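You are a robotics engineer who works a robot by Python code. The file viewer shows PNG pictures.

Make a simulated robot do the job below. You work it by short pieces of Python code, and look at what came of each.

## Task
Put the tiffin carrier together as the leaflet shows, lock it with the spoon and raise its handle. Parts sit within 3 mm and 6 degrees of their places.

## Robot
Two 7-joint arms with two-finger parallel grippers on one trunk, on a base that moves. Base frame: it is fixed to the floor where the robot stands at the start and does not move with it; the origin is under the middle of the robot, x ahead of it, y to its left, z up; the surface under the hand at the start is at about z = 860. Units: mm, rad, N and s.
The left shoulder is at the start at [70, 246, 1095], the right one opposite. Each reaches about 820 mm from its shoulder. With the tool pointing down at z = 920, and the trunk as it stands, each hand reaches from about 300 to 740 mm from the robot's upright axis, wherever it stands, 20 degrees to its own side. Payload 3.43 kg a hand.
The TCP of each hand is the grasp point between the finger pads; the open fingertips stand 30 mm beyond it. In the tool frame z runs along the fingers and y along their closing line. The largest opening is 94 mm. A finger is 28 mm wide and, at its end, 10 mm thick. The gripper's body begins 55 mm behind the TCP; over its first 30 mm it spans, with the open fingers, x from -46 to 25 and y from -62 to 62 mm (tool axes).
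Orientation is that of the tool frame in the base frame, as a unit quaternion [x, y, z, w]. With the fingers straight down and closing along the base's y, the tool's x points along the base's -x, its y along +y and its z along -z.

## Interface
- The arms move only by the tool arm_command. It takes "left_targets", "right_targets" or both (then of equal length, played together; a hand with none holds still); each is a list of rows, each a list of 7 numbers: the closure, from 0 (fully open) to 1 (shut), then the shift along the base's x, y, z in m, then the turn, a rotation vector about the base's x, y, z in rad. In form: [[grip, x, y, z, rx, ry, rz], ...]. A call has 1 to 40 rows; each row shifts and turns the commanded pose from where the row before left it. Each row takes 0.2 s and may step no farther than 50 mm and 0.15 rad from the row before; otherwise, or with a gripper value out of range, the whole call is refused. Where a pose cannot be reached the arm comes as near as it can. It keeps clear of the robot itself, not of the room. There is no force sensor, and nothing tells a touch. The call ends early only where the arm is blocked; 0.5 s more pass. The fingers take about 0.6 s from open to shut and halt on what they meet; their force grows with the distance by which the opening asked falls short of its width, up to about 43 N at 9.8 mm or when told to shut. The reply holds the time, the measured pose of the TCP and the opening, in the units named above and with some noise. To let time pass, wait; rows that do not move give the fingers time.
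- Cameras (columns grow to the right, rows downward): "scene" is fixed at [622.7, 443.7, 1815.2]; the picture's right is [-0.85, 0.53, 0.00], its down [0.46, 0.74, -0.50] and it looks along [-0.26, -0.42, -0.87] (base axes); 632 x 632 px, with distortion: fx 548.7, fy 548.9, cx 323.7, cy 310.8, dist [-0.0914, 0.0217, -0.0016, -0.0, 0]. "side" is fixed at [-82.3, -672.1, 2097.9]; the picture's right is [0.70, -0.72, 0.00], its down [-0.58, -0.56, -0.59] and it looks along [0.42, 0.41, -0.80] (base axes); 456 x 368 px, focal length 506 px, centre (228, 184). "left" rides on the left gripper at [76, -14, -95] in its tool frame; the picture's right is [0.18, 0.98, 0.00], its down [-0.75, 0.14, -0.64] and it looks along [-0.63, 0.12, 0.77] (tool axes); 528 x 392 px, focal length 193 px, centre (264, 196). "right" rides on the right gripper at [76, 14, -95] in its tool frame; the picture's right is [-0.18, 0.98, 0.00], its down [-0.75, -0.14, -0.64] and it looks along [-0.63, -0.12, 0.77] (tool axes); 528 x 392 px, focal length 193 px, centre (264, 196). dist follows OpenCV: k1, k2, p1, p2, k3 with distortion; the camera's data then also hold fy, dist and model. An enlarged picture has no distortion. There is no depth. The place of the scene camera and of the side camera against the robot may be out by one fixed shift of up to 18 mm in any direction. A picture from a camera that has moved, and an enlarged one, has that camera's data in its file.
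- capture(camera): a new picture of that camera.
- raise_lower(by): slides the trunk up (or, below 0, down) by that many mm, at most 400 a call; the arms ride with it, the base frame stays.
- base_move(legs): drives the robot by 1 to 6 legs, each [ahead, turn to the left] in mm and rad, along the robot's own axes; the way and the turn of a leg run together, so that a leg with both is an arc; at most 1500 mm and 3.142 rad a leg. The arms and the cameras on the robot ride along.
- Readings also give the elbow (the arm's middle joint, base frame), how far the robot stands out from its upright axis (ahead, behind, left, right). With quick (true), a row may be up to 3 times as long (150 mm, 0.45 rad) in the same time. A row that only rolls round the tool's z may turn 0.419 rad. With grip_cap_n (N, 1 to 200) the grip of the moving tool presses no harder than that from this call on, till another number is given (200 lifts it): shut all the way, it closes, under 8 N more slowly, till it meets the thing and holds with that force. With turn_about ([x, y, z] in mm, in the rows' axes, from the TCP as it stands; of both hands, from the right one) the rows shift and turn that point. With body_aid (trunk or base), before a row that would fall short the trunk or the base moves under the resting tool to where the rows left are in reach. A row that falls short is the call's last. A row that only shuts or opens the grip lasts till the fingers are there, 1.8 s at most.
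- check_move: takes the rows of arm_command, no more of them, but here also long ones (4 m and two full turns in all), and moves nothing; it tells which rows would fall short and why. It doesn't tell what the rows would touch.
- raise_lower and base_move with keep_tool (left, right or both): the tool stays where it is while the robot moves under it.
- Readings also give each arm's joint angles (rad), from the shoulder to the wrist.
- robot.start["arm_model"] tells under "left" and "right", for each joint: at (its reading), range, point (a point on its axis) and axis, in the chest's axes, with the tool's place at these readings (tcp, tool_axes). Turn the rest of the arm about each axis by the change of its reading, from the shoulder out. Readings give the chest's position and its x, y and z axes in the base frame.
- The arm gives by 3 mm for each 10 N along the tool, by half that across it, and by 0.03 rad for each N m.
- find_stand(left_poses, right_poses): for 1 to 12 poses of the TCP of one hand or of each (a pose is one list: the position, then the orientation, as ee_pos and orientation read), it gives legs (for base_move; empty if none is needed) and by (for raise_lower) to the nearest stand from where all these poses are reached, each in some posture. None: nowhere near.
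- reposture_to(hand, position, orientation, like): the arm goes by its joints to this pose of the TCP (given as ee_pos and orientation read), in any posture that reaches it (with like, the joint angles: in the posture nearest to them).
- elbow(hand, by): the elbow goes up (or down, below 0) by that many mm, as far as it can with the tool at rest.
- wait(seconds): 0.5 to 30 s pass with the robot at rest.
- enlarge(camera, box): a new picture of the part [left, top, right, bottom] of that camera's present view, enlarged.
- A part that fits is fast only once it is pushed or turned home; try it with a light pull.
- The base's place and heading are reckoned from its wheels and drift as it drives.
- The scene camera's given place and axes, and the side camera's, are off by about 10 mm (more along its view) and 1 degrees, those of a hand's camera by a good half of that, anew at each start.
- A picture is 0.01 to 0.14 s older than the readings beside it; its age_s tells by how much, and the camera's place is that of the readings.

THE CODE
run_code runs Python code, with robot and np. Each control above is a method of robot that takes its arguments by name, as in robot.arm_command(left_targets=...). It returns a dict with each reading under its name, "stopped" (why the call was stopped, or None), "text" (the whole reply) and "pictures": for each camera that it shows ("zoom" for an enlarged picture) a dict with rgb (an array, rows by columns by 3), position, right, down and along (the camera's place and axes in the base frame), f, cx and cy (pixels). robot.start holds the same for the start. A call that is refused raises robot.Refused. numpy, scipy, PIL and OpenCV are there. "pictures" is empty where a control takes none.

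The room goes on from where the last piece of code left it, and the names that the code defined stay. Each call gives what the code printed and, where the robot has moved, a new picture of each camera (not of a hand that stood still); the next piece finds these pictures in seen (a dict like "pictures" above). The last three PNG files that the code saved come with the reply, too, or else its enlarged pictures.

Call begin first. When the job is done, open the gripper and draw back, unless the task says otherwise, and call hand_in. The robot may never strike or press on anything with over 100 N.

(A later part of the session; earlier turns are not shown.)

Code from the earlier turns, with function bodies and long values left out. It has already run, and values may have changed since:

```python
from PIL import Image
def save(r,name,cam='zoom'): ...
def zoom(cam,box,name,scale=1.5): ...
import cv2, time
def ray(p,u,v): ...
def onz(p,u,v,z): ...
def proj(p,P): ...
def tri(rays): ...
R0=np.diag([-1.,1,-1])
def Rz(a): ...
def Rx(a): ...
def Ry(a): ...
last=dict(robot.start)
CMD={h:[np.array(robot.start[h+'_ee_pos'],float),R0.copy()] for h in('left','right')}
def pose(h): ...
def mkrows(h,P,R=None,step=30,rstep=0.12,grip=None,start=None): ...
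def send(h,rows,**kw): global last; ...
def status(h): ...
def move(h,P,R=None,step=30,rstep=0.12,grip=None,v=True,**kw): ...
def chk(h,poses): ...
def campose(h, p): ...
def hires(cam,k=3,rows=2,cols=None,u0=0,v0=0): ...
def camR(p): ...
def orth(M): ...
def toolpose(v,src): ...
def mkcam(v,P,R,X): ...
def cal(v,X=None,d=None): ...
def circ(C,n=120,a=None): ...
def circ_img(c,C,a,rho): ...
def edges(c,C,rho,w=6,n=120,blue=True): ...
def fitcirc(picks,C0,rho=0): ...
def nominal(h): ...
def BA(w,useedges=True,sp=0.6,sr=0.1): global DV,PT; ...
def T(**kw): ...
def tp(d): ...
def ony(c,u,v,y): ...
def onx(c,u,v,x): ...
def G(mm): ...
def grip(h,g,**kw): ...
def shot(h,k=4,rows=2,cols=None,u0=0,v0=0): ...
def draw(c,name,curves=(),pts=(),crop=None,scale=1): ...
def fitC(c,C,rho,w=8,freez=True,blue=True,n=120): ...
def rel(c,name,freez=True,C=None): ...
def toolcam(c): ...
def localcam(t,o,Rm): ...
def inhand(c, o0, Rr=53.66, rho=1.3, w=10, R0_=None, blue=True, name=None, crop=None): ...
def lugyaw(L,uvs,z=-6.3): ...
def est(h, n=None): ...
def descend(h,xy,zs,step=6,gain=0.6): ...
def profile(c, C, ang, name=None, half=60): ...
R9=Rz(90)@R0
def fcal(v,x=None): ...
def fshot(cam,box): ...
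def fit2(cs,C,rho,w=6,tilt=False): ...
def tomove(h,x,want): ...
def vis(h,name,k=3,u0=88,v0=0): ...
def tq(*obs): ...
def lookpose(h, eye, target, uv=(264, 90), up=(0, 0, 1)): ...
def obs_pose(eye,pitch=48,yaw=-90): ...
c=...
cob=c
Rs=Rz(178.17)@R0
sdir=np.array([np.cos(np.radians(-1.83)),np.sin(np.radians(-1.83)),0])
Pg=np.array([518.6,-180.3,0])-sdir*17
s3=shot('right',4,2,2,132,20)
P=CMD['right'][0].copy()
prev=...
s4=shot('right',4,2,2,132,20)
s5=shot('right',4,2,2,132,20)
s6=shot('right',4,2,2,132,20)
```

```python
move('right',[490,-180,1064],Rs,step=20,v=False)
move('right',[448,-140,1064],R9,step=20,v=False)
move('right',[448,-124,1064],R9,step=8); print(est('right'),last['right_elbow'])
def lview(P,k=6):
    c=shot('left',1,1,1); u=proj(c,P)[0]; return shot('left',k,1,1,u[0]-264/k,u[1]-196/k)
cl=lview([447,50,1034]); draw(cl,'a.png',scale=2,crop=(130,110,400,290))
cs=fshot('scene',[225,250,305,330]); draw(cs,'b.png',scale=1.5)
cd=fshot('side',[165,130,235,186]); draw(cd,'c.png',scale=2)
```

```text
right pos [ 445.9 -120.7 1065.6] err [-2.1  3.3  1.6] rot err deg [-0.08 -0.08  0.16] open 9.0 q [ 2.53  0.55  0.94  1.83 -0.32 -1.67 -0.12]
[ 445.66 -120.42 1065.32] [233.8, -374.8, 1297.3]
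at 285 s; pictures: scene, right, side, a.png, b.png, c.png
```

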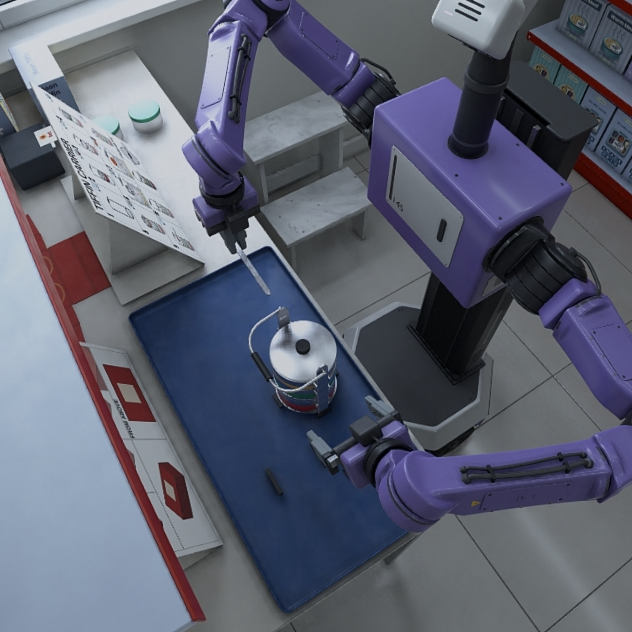

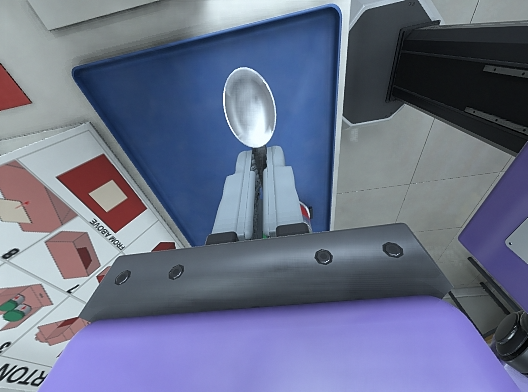

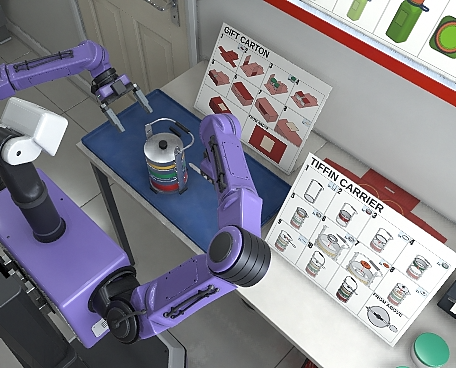

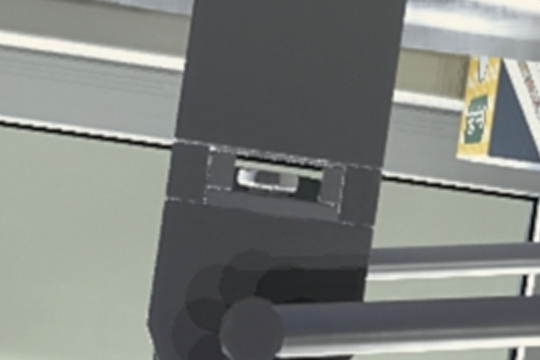

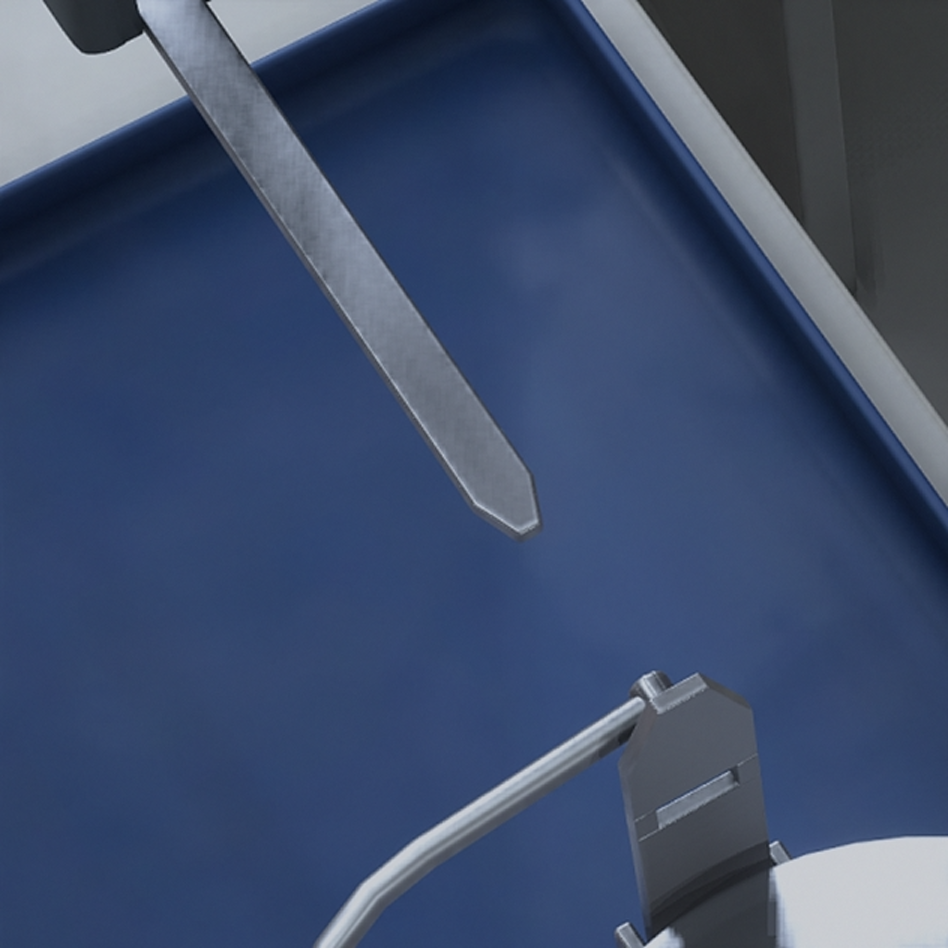

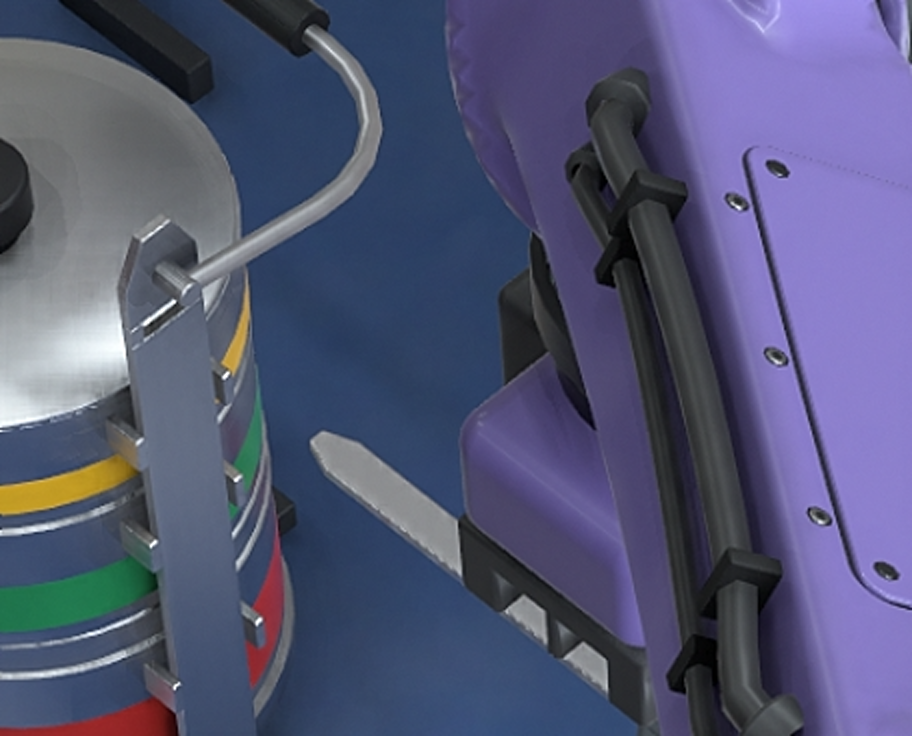

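```python
def rect(c,y,x0=447,z0=1034,hw=12,hh=7,s=30):
    X,Zz=np.meshgrid(np.arange(-hw*s,hw*s)/s+x0,z0-np.arange(-hh*s,hh*s)/s)
    u=proj(c,np.stack([X.ravel(),np.full(X.size,y),Zz.ravel()],1)).reshape(*X.shape,2).astype(np.float32)-0.5
    im=cv2.remap(c['rgb'],u[...,0],u[...,1],cv2.INTER_CUBIC)
    lo,hi=np.percentile(im,1),np.percentile(im,99.5); im=(np.clip((im-lo)/(hi-lo),0,1)**0.7*255).astype(np.uint8)
    for k in range(-hw,hw+1): cv2.line(im,((k+hw)*s,0),((k+hw)*s,8 if k%5 else 20),(255,0,0),1)
    for k in range(-hh,hh+1): cv2.line(im,(0,(k+hh)*s),(8 if k%5 else 20,(k+hh)*s),(255,0,0),1)
    return im
Image.fromarray(np.vstack([rect(cob,50),rect(cl,50)])).save('a.png')
print('tip',tq((cs,(530/1.5,528/1.5)),(cd,(318/2,436/2))))
for z in (1035.5,): print([onz(cs,u/1.5,v/1.5,z).round(1) for u,v in((476,503),(531,474),(160,38),(218,20),(530,528))])
```

```text
tip (array([ 445.4,    1.4, 1034.8]), array([0., 0.]))
[array([ 450. ,   -6. , 1035.5]), array([ 441. ,   -6. , 1035.5]), array([ 449.8, -102.9, 1035.5]), array([ 440.9, -101.2, 1035.5]), array([ 445.5,    1.8, 1035.5])]
at 285 s; pictures: a.png
```

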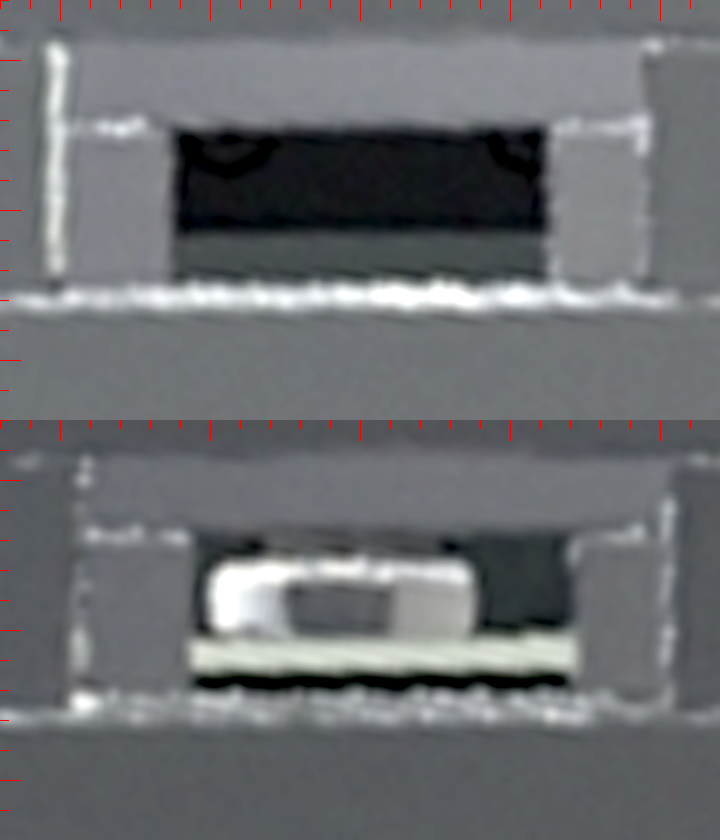

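```python
def adv(d,step=5):
    move('right',CMD['right'][0]+d,step=step,v=False); print('est',est('right'),'cmd',CMD['right'][0])
def look(name='a.png',y=50):
    global cl
    cl=lview([447,50,1034]); Image.fromarray(rect(cl,y)).save(name)
adv([1.4,40,-0.7],8); look()
cd=fshot('side',[165,130,215,170]); draw(cd,'c.png',scale=1.6)
```

```text
est [ 446.81  -79.04 1065.21] cmd [ 449.4  -84.  1063.3]
at 287 s; pictures: scene, right, side, a.png, c.png
```

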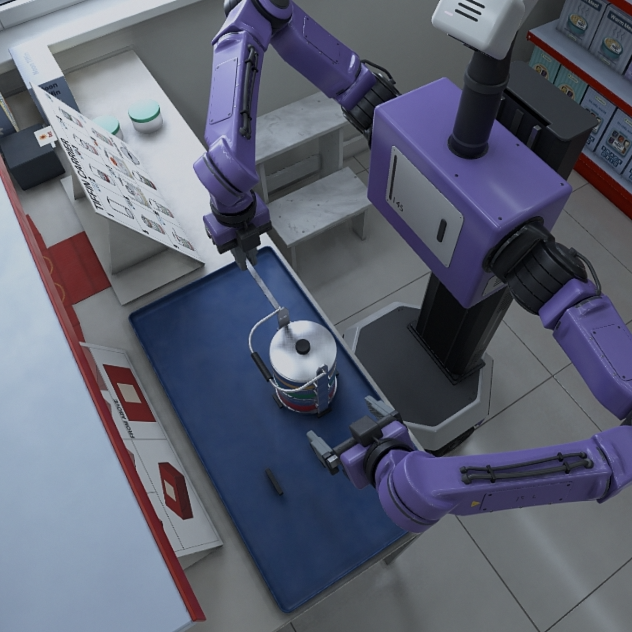

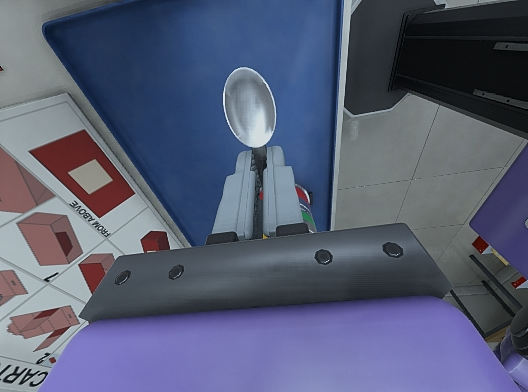

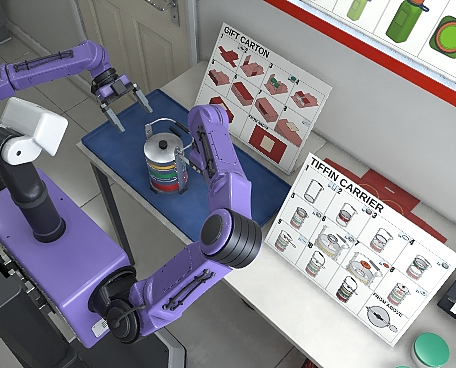

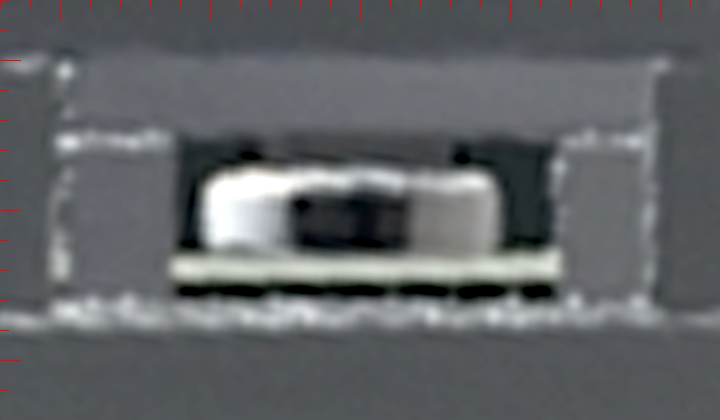

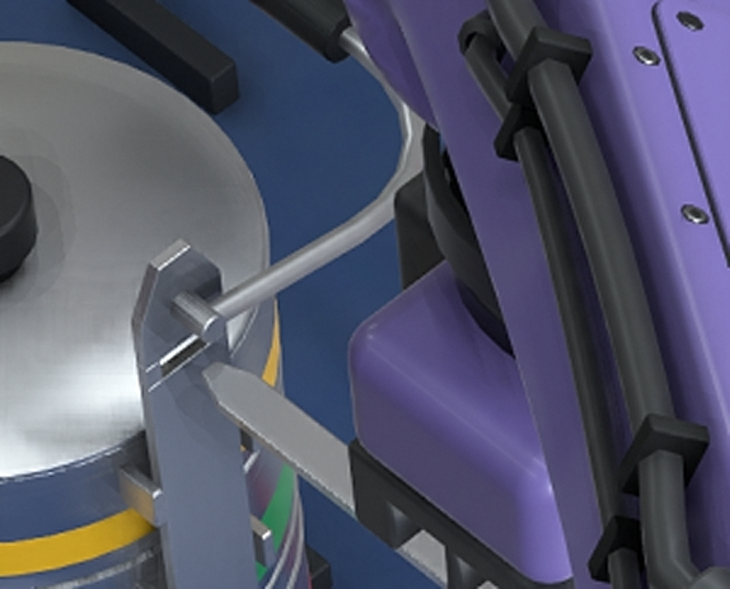

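```python
adv([0,-44,0],10)
move('right',[449,-128,905],R9,step=20); e=est('right'); print(e)
prev=None
for z in (896,893.5,892,890.5):
    move('right',[449,-128,z],step=4,v=False); e=est('right'); print(z,e,e[2]-z)
    if prev is not None and prev[2]-e[2]<0.35 and e[2]-z>2.5: break
    prev=e
move('right',[449,-128,z+2],v=False)
grip('right',G(18))
move('right',[449,-128,910],step=6,v=False)
move('right',[449,-174,910],grip=G(36),step=15); print(est('right'))
s7=shot('right',4,2,2,132,20); draw(s7,'a.png',crop=(250,150,850,784))
zoom('scene',[210,255,300,345],'b.png',1.2)
```

```text
est [ 447.3  -124.52 1064.44] cmd [ 449.4 -128.  1063.3]
right pos [ 446.7 -123.4  907.7] err [-2.3  4.6  2.7] rot err deg [-0.08 -0.08  0.16] open 9.0 q [ 2.26  0.54  0.83  1.97 -0.76 -1.27 -0.13]
[ 447.17 -123.65  907.14]
896 [ 446.55 -123.12  897.32] 1.323443844608164
893.5 [ 446.93 -123.31  895.68] 2.1784728361922134
892 [ 447.76 -123.48  894.58] 2.5827253214522443
890.5 [ 447.71 -123.48  894.58] 4.084612636050565
opening 17.6
right pos [ 447.8 -170.1  912. ] err [-1.2  3.9  2. ] rot err deg [-0.   -0.16  0.16] open 35.6 q [ 2.31  0.68  0.76  2.02 -0.78 -1.31 -0.2 ]
[ 447.02 -170.33  911.39]
at 296 s; pictures: scene, right, side, a.png, b.png
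```

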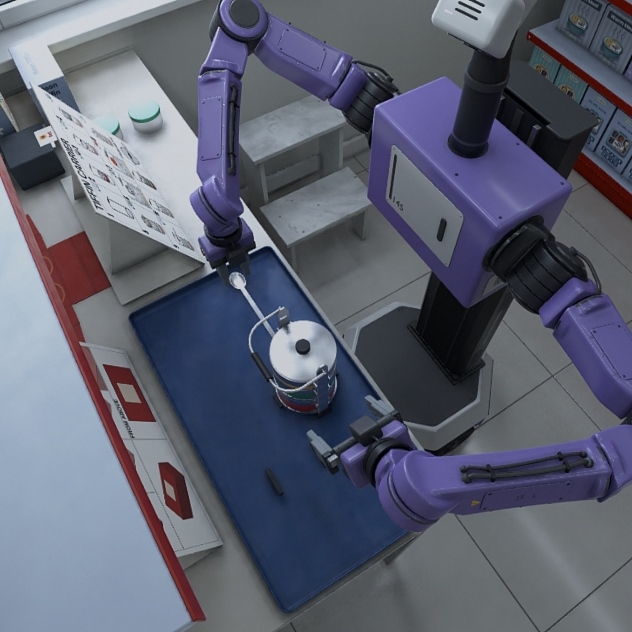

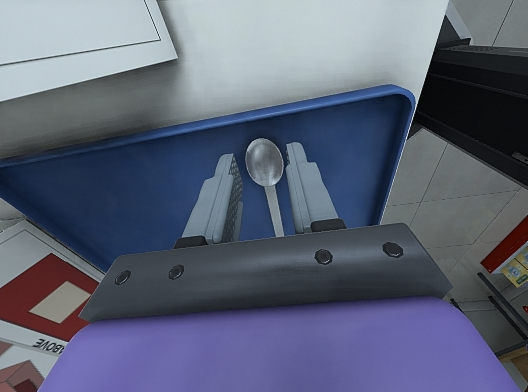

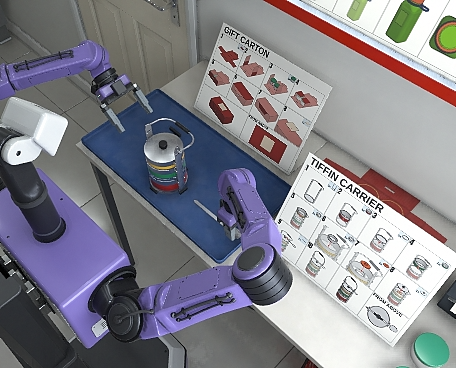

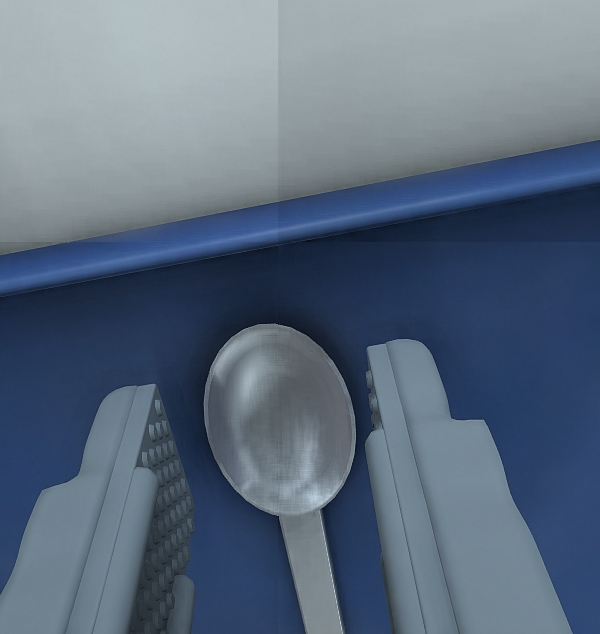

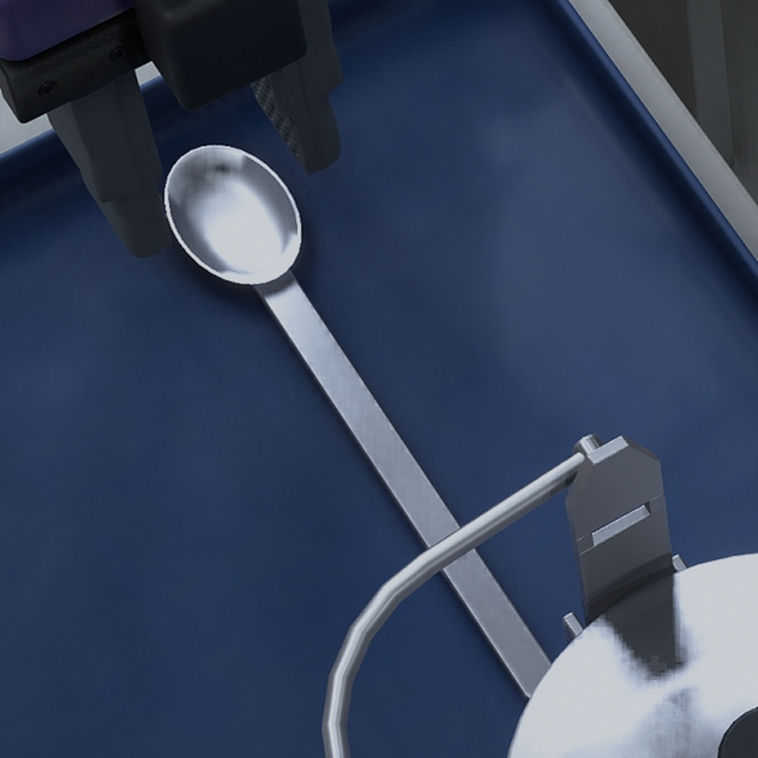

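```python
t7=toolcam(s7); e=est('right')
pts=[onz(s7,*uv,865) for uv in((455,560),(605,575),(521,474),(547,665))]; print(pts, toolpose(s7['v'],'cam')[0])
Pc=toolpose(s7['v'],'cam')[0]; bc=np.array([(pts[0][0]+pts[1][0])/2,(pts[2][1]+pts[3][1])/2]); print('bowl centre minus tool',bc-Pc[:2])
d=bc-Pc[:2]+[0,-5]; P=CMD['right'][0].copy(); P[:2]+=d
move('right',[P[0],P[1],894.5],step=5,v=False); print(est('right'))
move('right',[P[0],P[1],892.2],step=5,v=False); print(est('right'))
grip('right',1.0)
s8=shot('right',4,2,2,132,20); print(est('right'))
move('right',[P[0],P[1],907],step=4)
s9=shot('right',4,2,2,132,20)
Image.fromarray(np.hstack([s8['rgb'][350:,300:800],s9['rgb'][350:,300:800]])).save('a.png')
cs=fshot('scene',[215,255,305,345]); draw(cs,'b.png',scale=1.2)
cd=fshot('side',[185,185,255,241]); draw(cd,'c.png',scale=1.6)
```

```text
[array([ 460.55, -170.05,  865.  ]), array([ 431.17, -161.18,  865.  ]), array([ 444.07, -185.48,  865.  ]), array([ 446.65, -140.53,  865.  ])] [ 446.23 -170.41  911.18]
bowl centre minus tool [-0.38  7.41]
[ 446.12 -167.69  895.75]
[ 447.23 -167.31  894.68]
opening 27.3
[ 446.71 -168.65  894.47]
right pos [ 446.8 -167.4  909.3] err [-1.82  4.19  2.3 ] rot err deg [-0.08 -0.24  0.16] open 27.3 q [ 2.3   0.68  0.77  2.02 -0.79 -1.3  -0.2 ]
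at 299 s; pictures: scene, right, side, a.png, b.png, c.png
```

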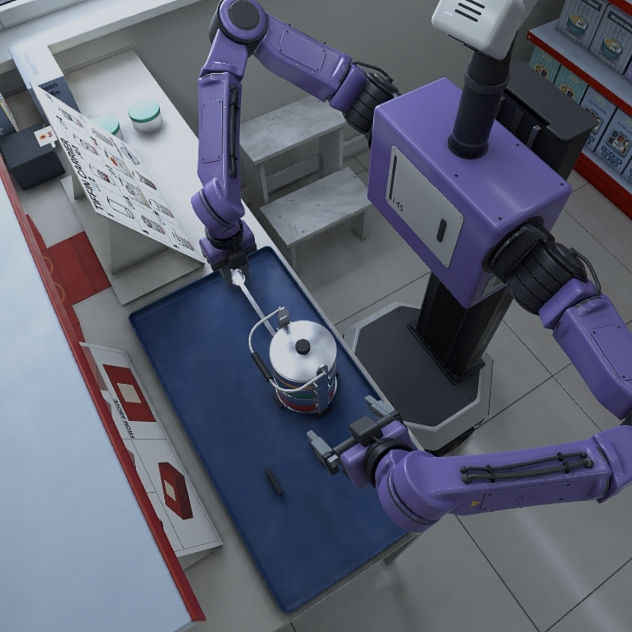

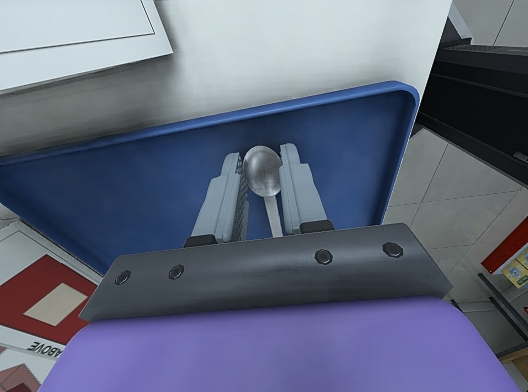

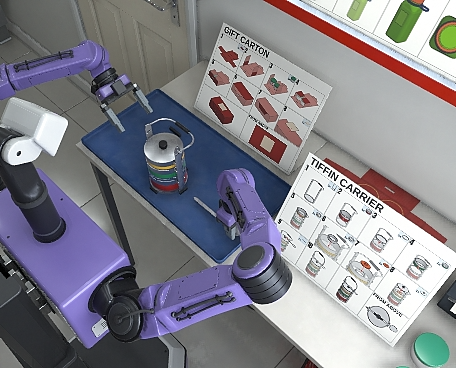

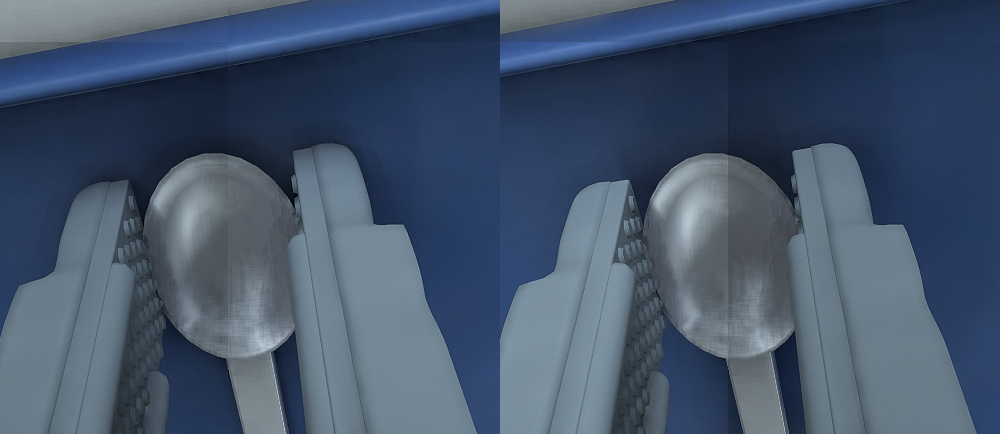

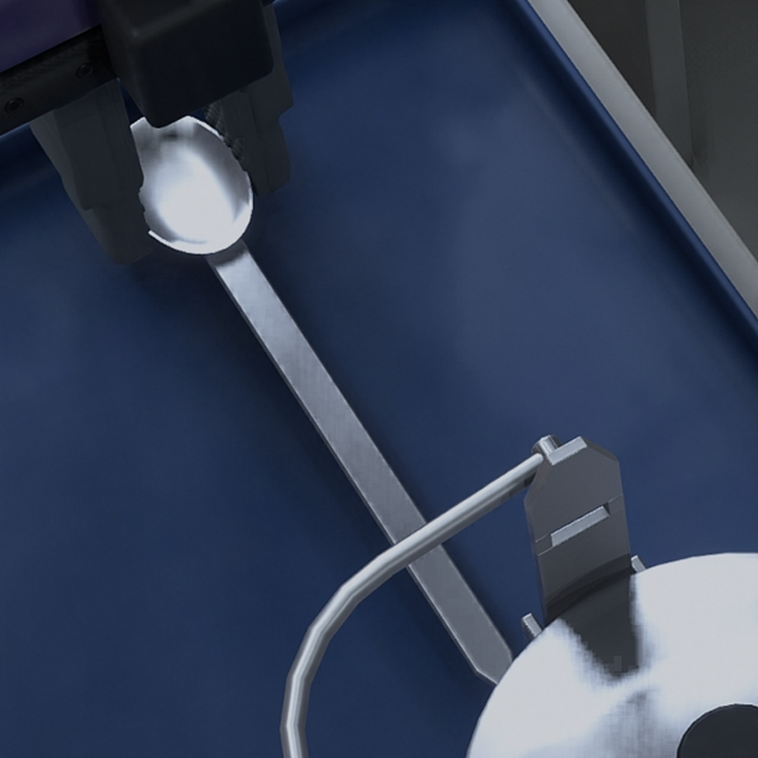

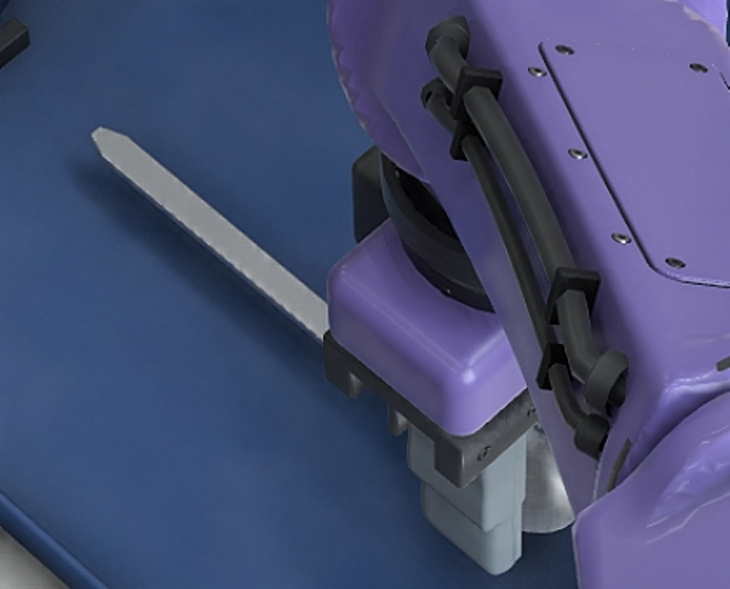

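```python
move('right',[449.5,-172,1063.3],step=15,v=False); print(est('right'))
cs=fshot('scene',[225,250,305,330]); draw(cs,'b.png',scale=1.2)
cd=fshot('side',[165,130,235,186]); draw(cd,'c.png',scale=1.6)
look()
```

```text
[ 446.79 -167.63 1064.08]
at 302 s; pictures: scene, right, side, b.png, c.png, a.png
```

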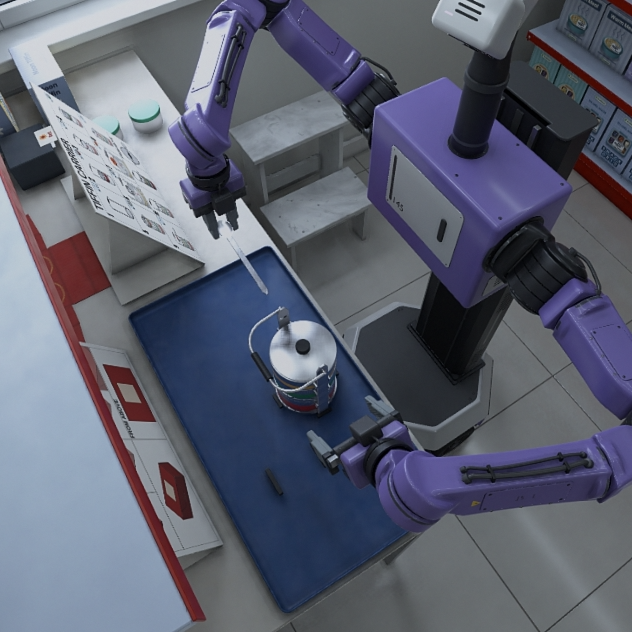

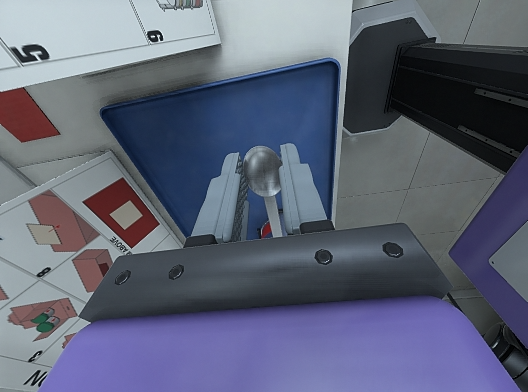

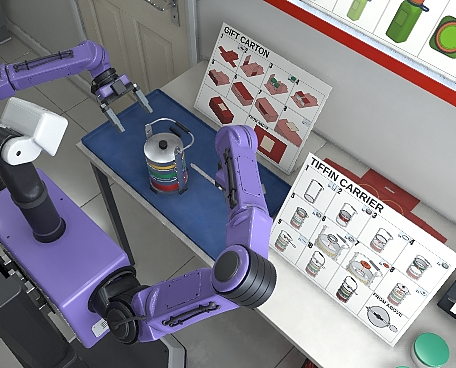

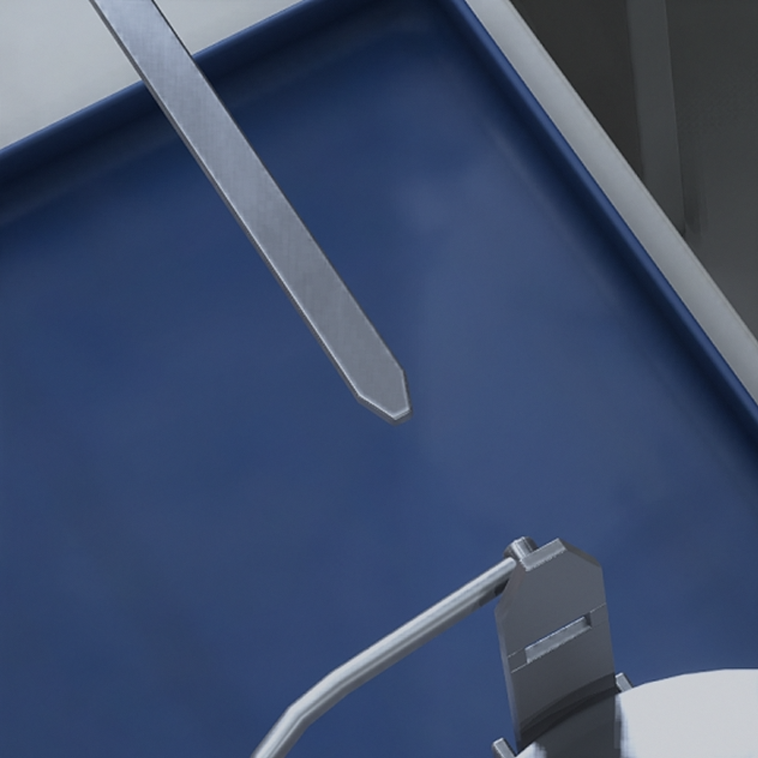

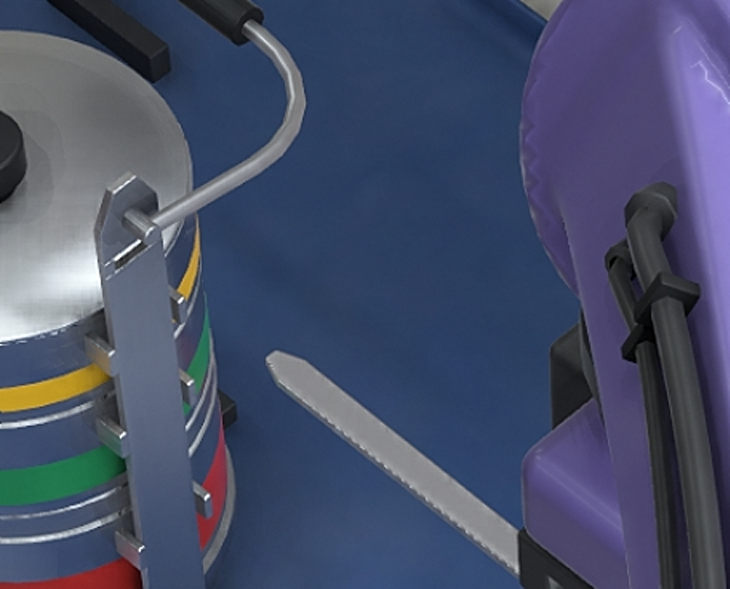

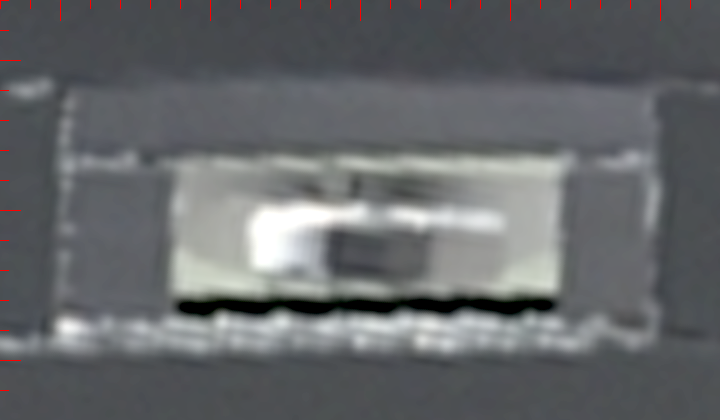

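```python
print([onz(cs,u/1.2,v/1.2,1035.3).round(1) for u,v in((360,397),(403,371),(105,18),(163,18),(401,415))])
adv([-0.3,42,0],7); look()
```

```text
[array([ 452.5,   -9.1, 1035.3]), array([ 443.3,   -9.8, 1035.3]), array([ 452. , -107.9, 1035.3]), array([ 442.9, -102.1, 1035.3]), array([ 448.2,   -1.8, 1035.3])]
est [ 447.55 -125.99 1063.97] cmd [ 449.2 -130.  1063.3]
at 304 s; pictures: scene, right, side, a.png
```

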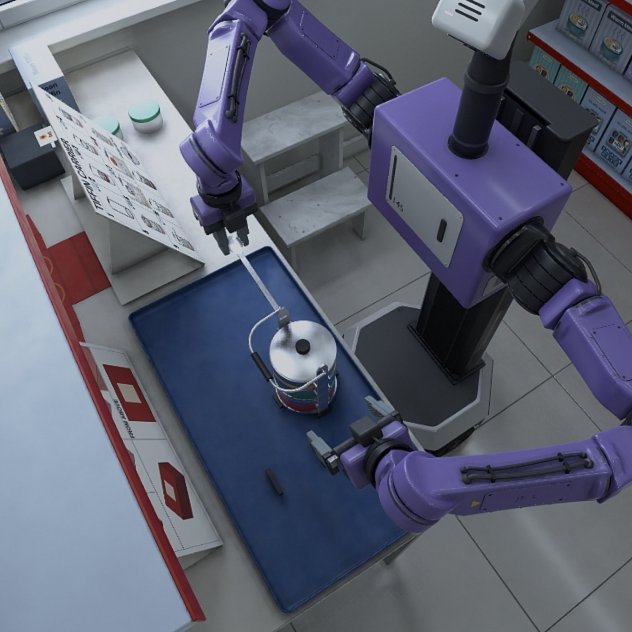

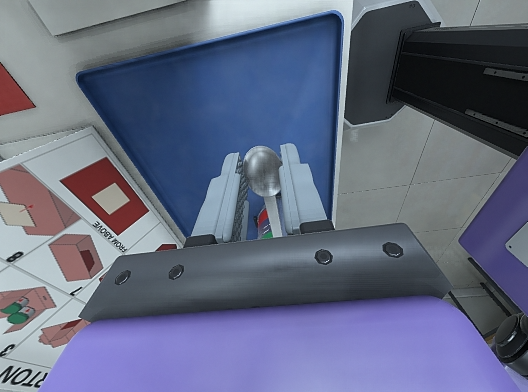

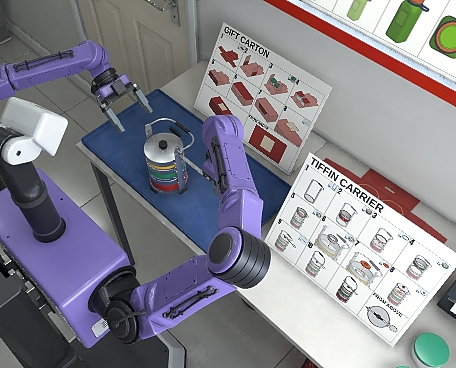

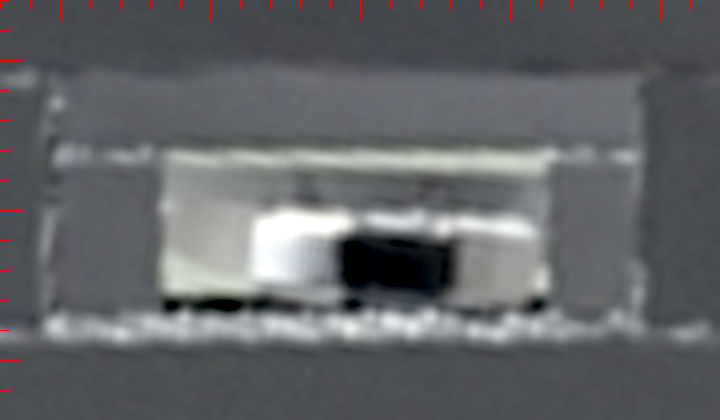

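```python
R9b=Rz(90.2)@R0
move('right',CMD['right'][0]+[-0.6,3.5,0.6],R9b,v=False); print(est('right')); look()
```

```text
[ 447.4  -123.1  1064.96]
at 304 s; pictures: scene, side, a.png
```

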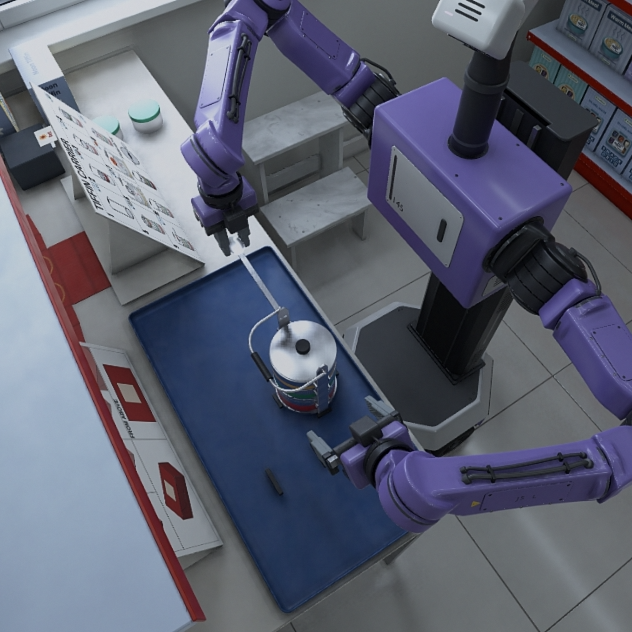

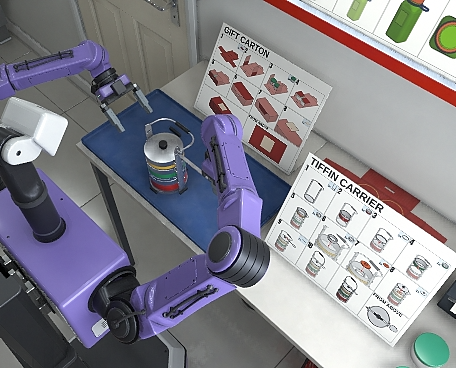

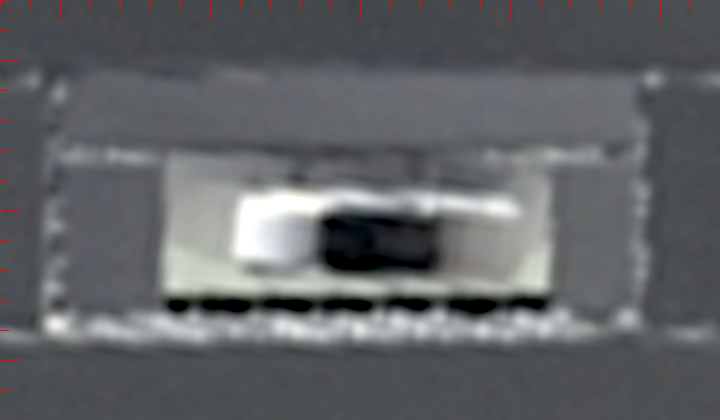

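```python
ref=fshot('scene',[255,295,345,385])
adv([-0.5,7,0],2.5); look()
adv([0,9,0],3); look('b.png')
cs=fshot('scene',[255,295,345,385]); draw(cs,'c.png',scale=1.3)
def shift(a,b,box):
    l,t,r,bb=box; f=lambda c:cv2.cvtColor(c['rgb'][t:bb,l:r],cv2.COLOR_RGB2GRAY).astype(np.float32)
    return np.round(cv2.phaseCorrelate(f(a),f(b))[0],2)
print('U2 shift px',shift(ref,cs,(400,470,540,610)))
```

```text
est [ 446.48 -114.93 1065.36] cmd [ 448.1 -119.5 1063.9]
est [ 445.72 -106.79 1065.11] cmd [ 448.1 -110.5 1063.9]
U2 shift px [ 0.03 -0.01]
at 306 s; pictures: scene, right, side, a.png, b.png, c.png
```

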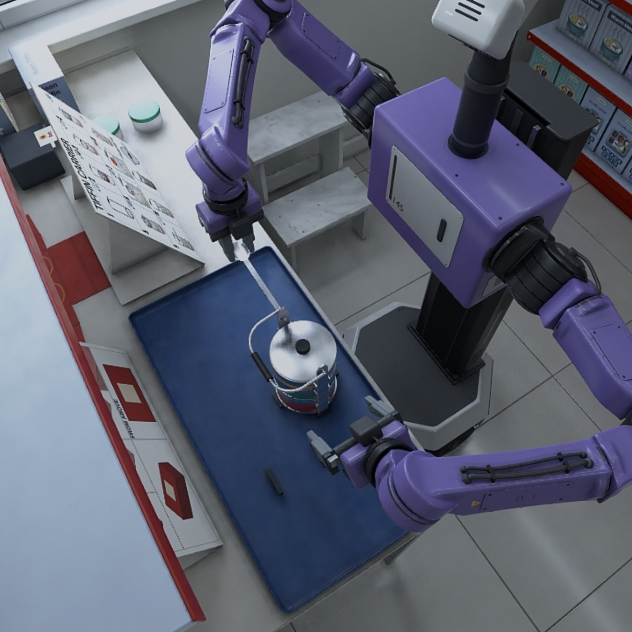

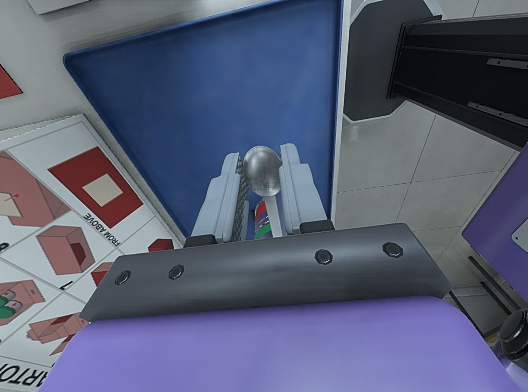

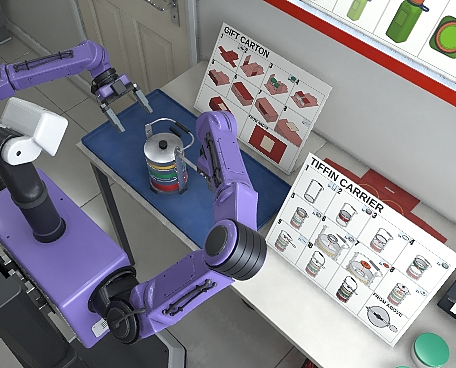

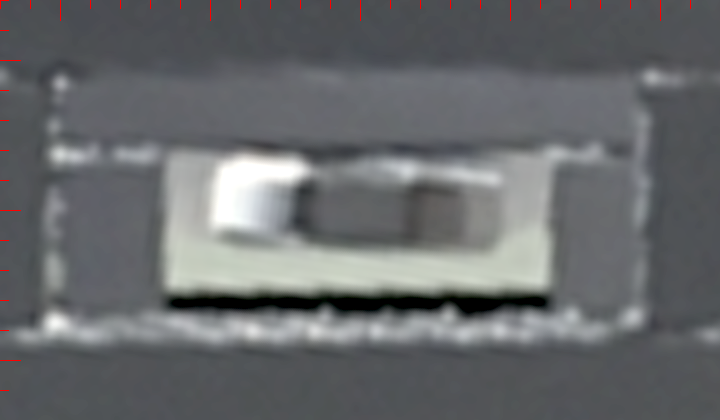

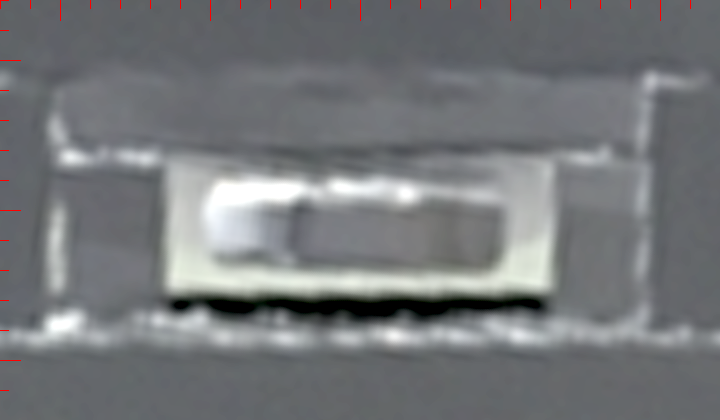

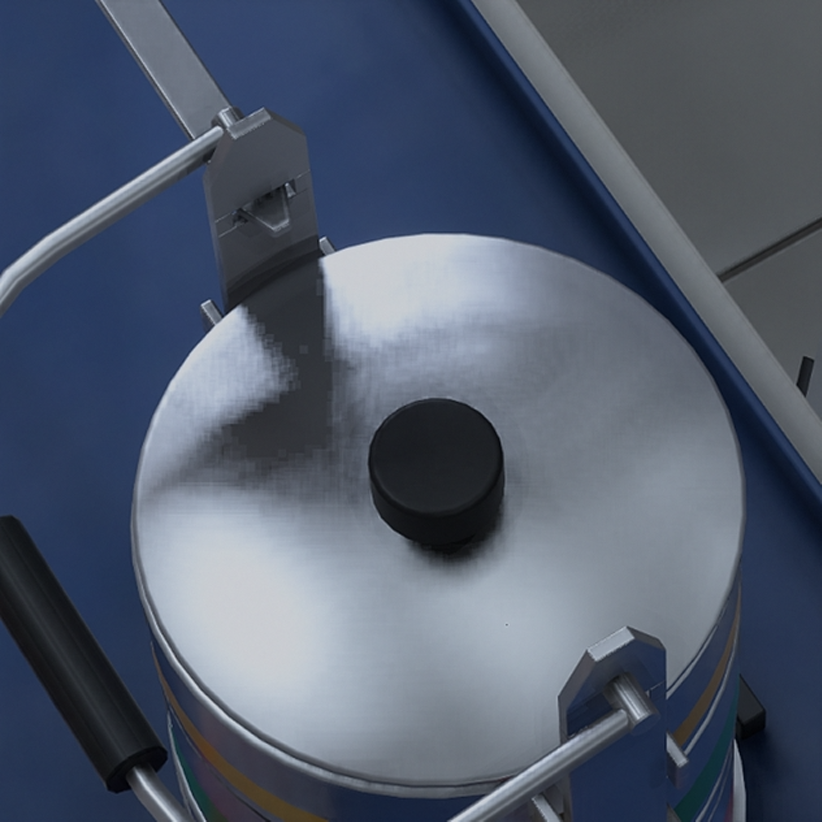

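```python
adv([0,34,0],5); look('a.png',93)
print('U2 shift px',shift(ref,fshot('scene',[255,295,345,385]),(400,470,540,610)))
```

```text
est [ 447.07  -71.44 1064.54] cmd [ 448.1  -76.5 1063.9]
U2 shift px [ 0.01 -0.03]
at 308 s; pictures: scene, right, side, a.png
```

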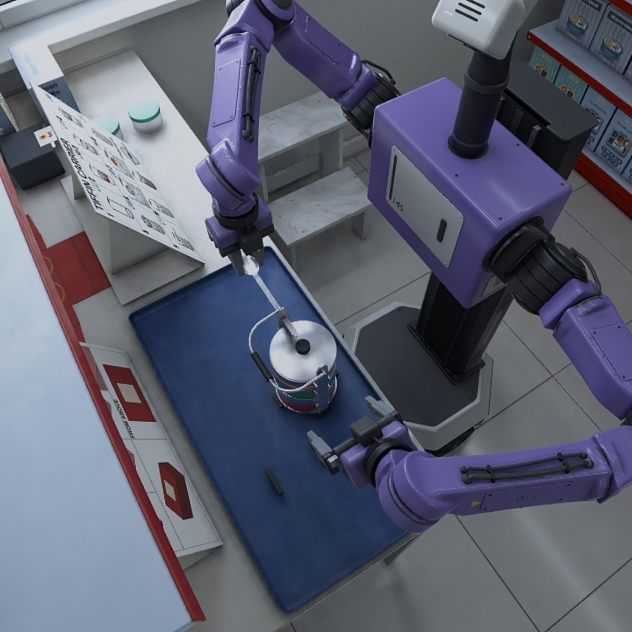

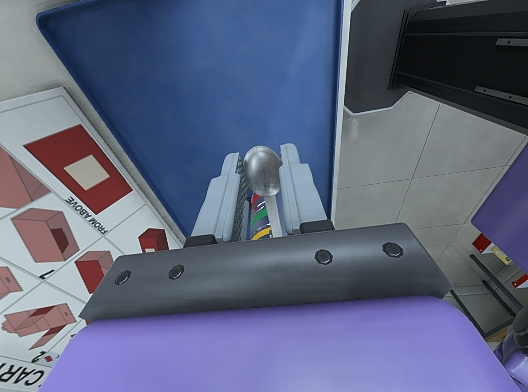

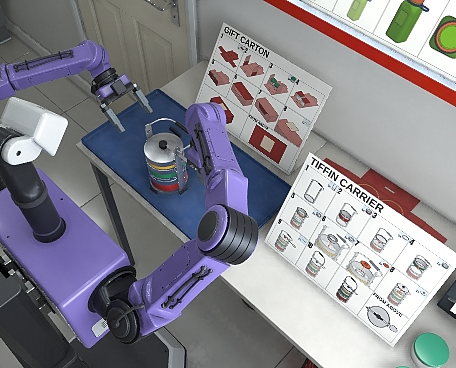

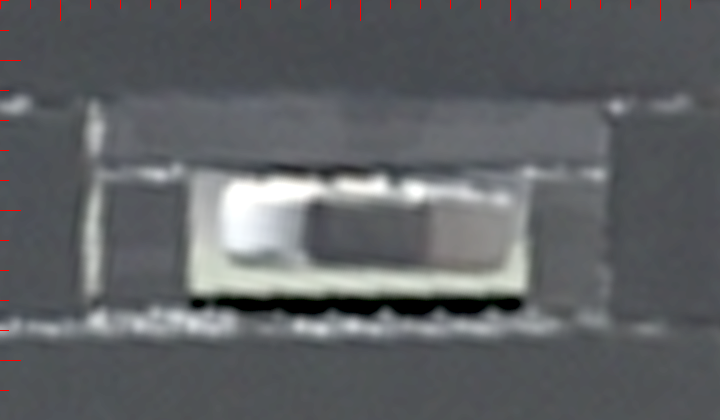

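```python
adv([0,12,0],3)
cs=fshot('scene',[255,295,345,385]); print('U2 shift px',shift(ref,cs,(400,470,540,610)),'lid edge',shift(ref,cs,(90,330,200,450)))
adv([0,56,0],5); look('a.png',168)
cs=fshot('scene',[255,295,345,385]); print('U2 shift px',shift(ref,cs,(440,500,540,610)),'lid edge',shift(ref,cs,(90,330,200,450)))
cd=fshot('side',[135,118,205,174]); draw(cd,'c.png',scale=1.8); draw(cs,'b.png',scale=1.2)
```

```text
est [ 446.23  -60.07 1064.45] cmd [ 448.1  -64.5 1063.9]
U2 shift px [ 0.02 -0.03] lid edge [0.01 0.03]
est [ 446.77   -4.37 1065.16] cmd [ 448.1   -8.5 1063.9]
U2 shift px [-0.03  0.01] lid edge [0.01 0.1 ]
at 312 s; pictures: scene, right, side, a.png, c.png, b.png
```

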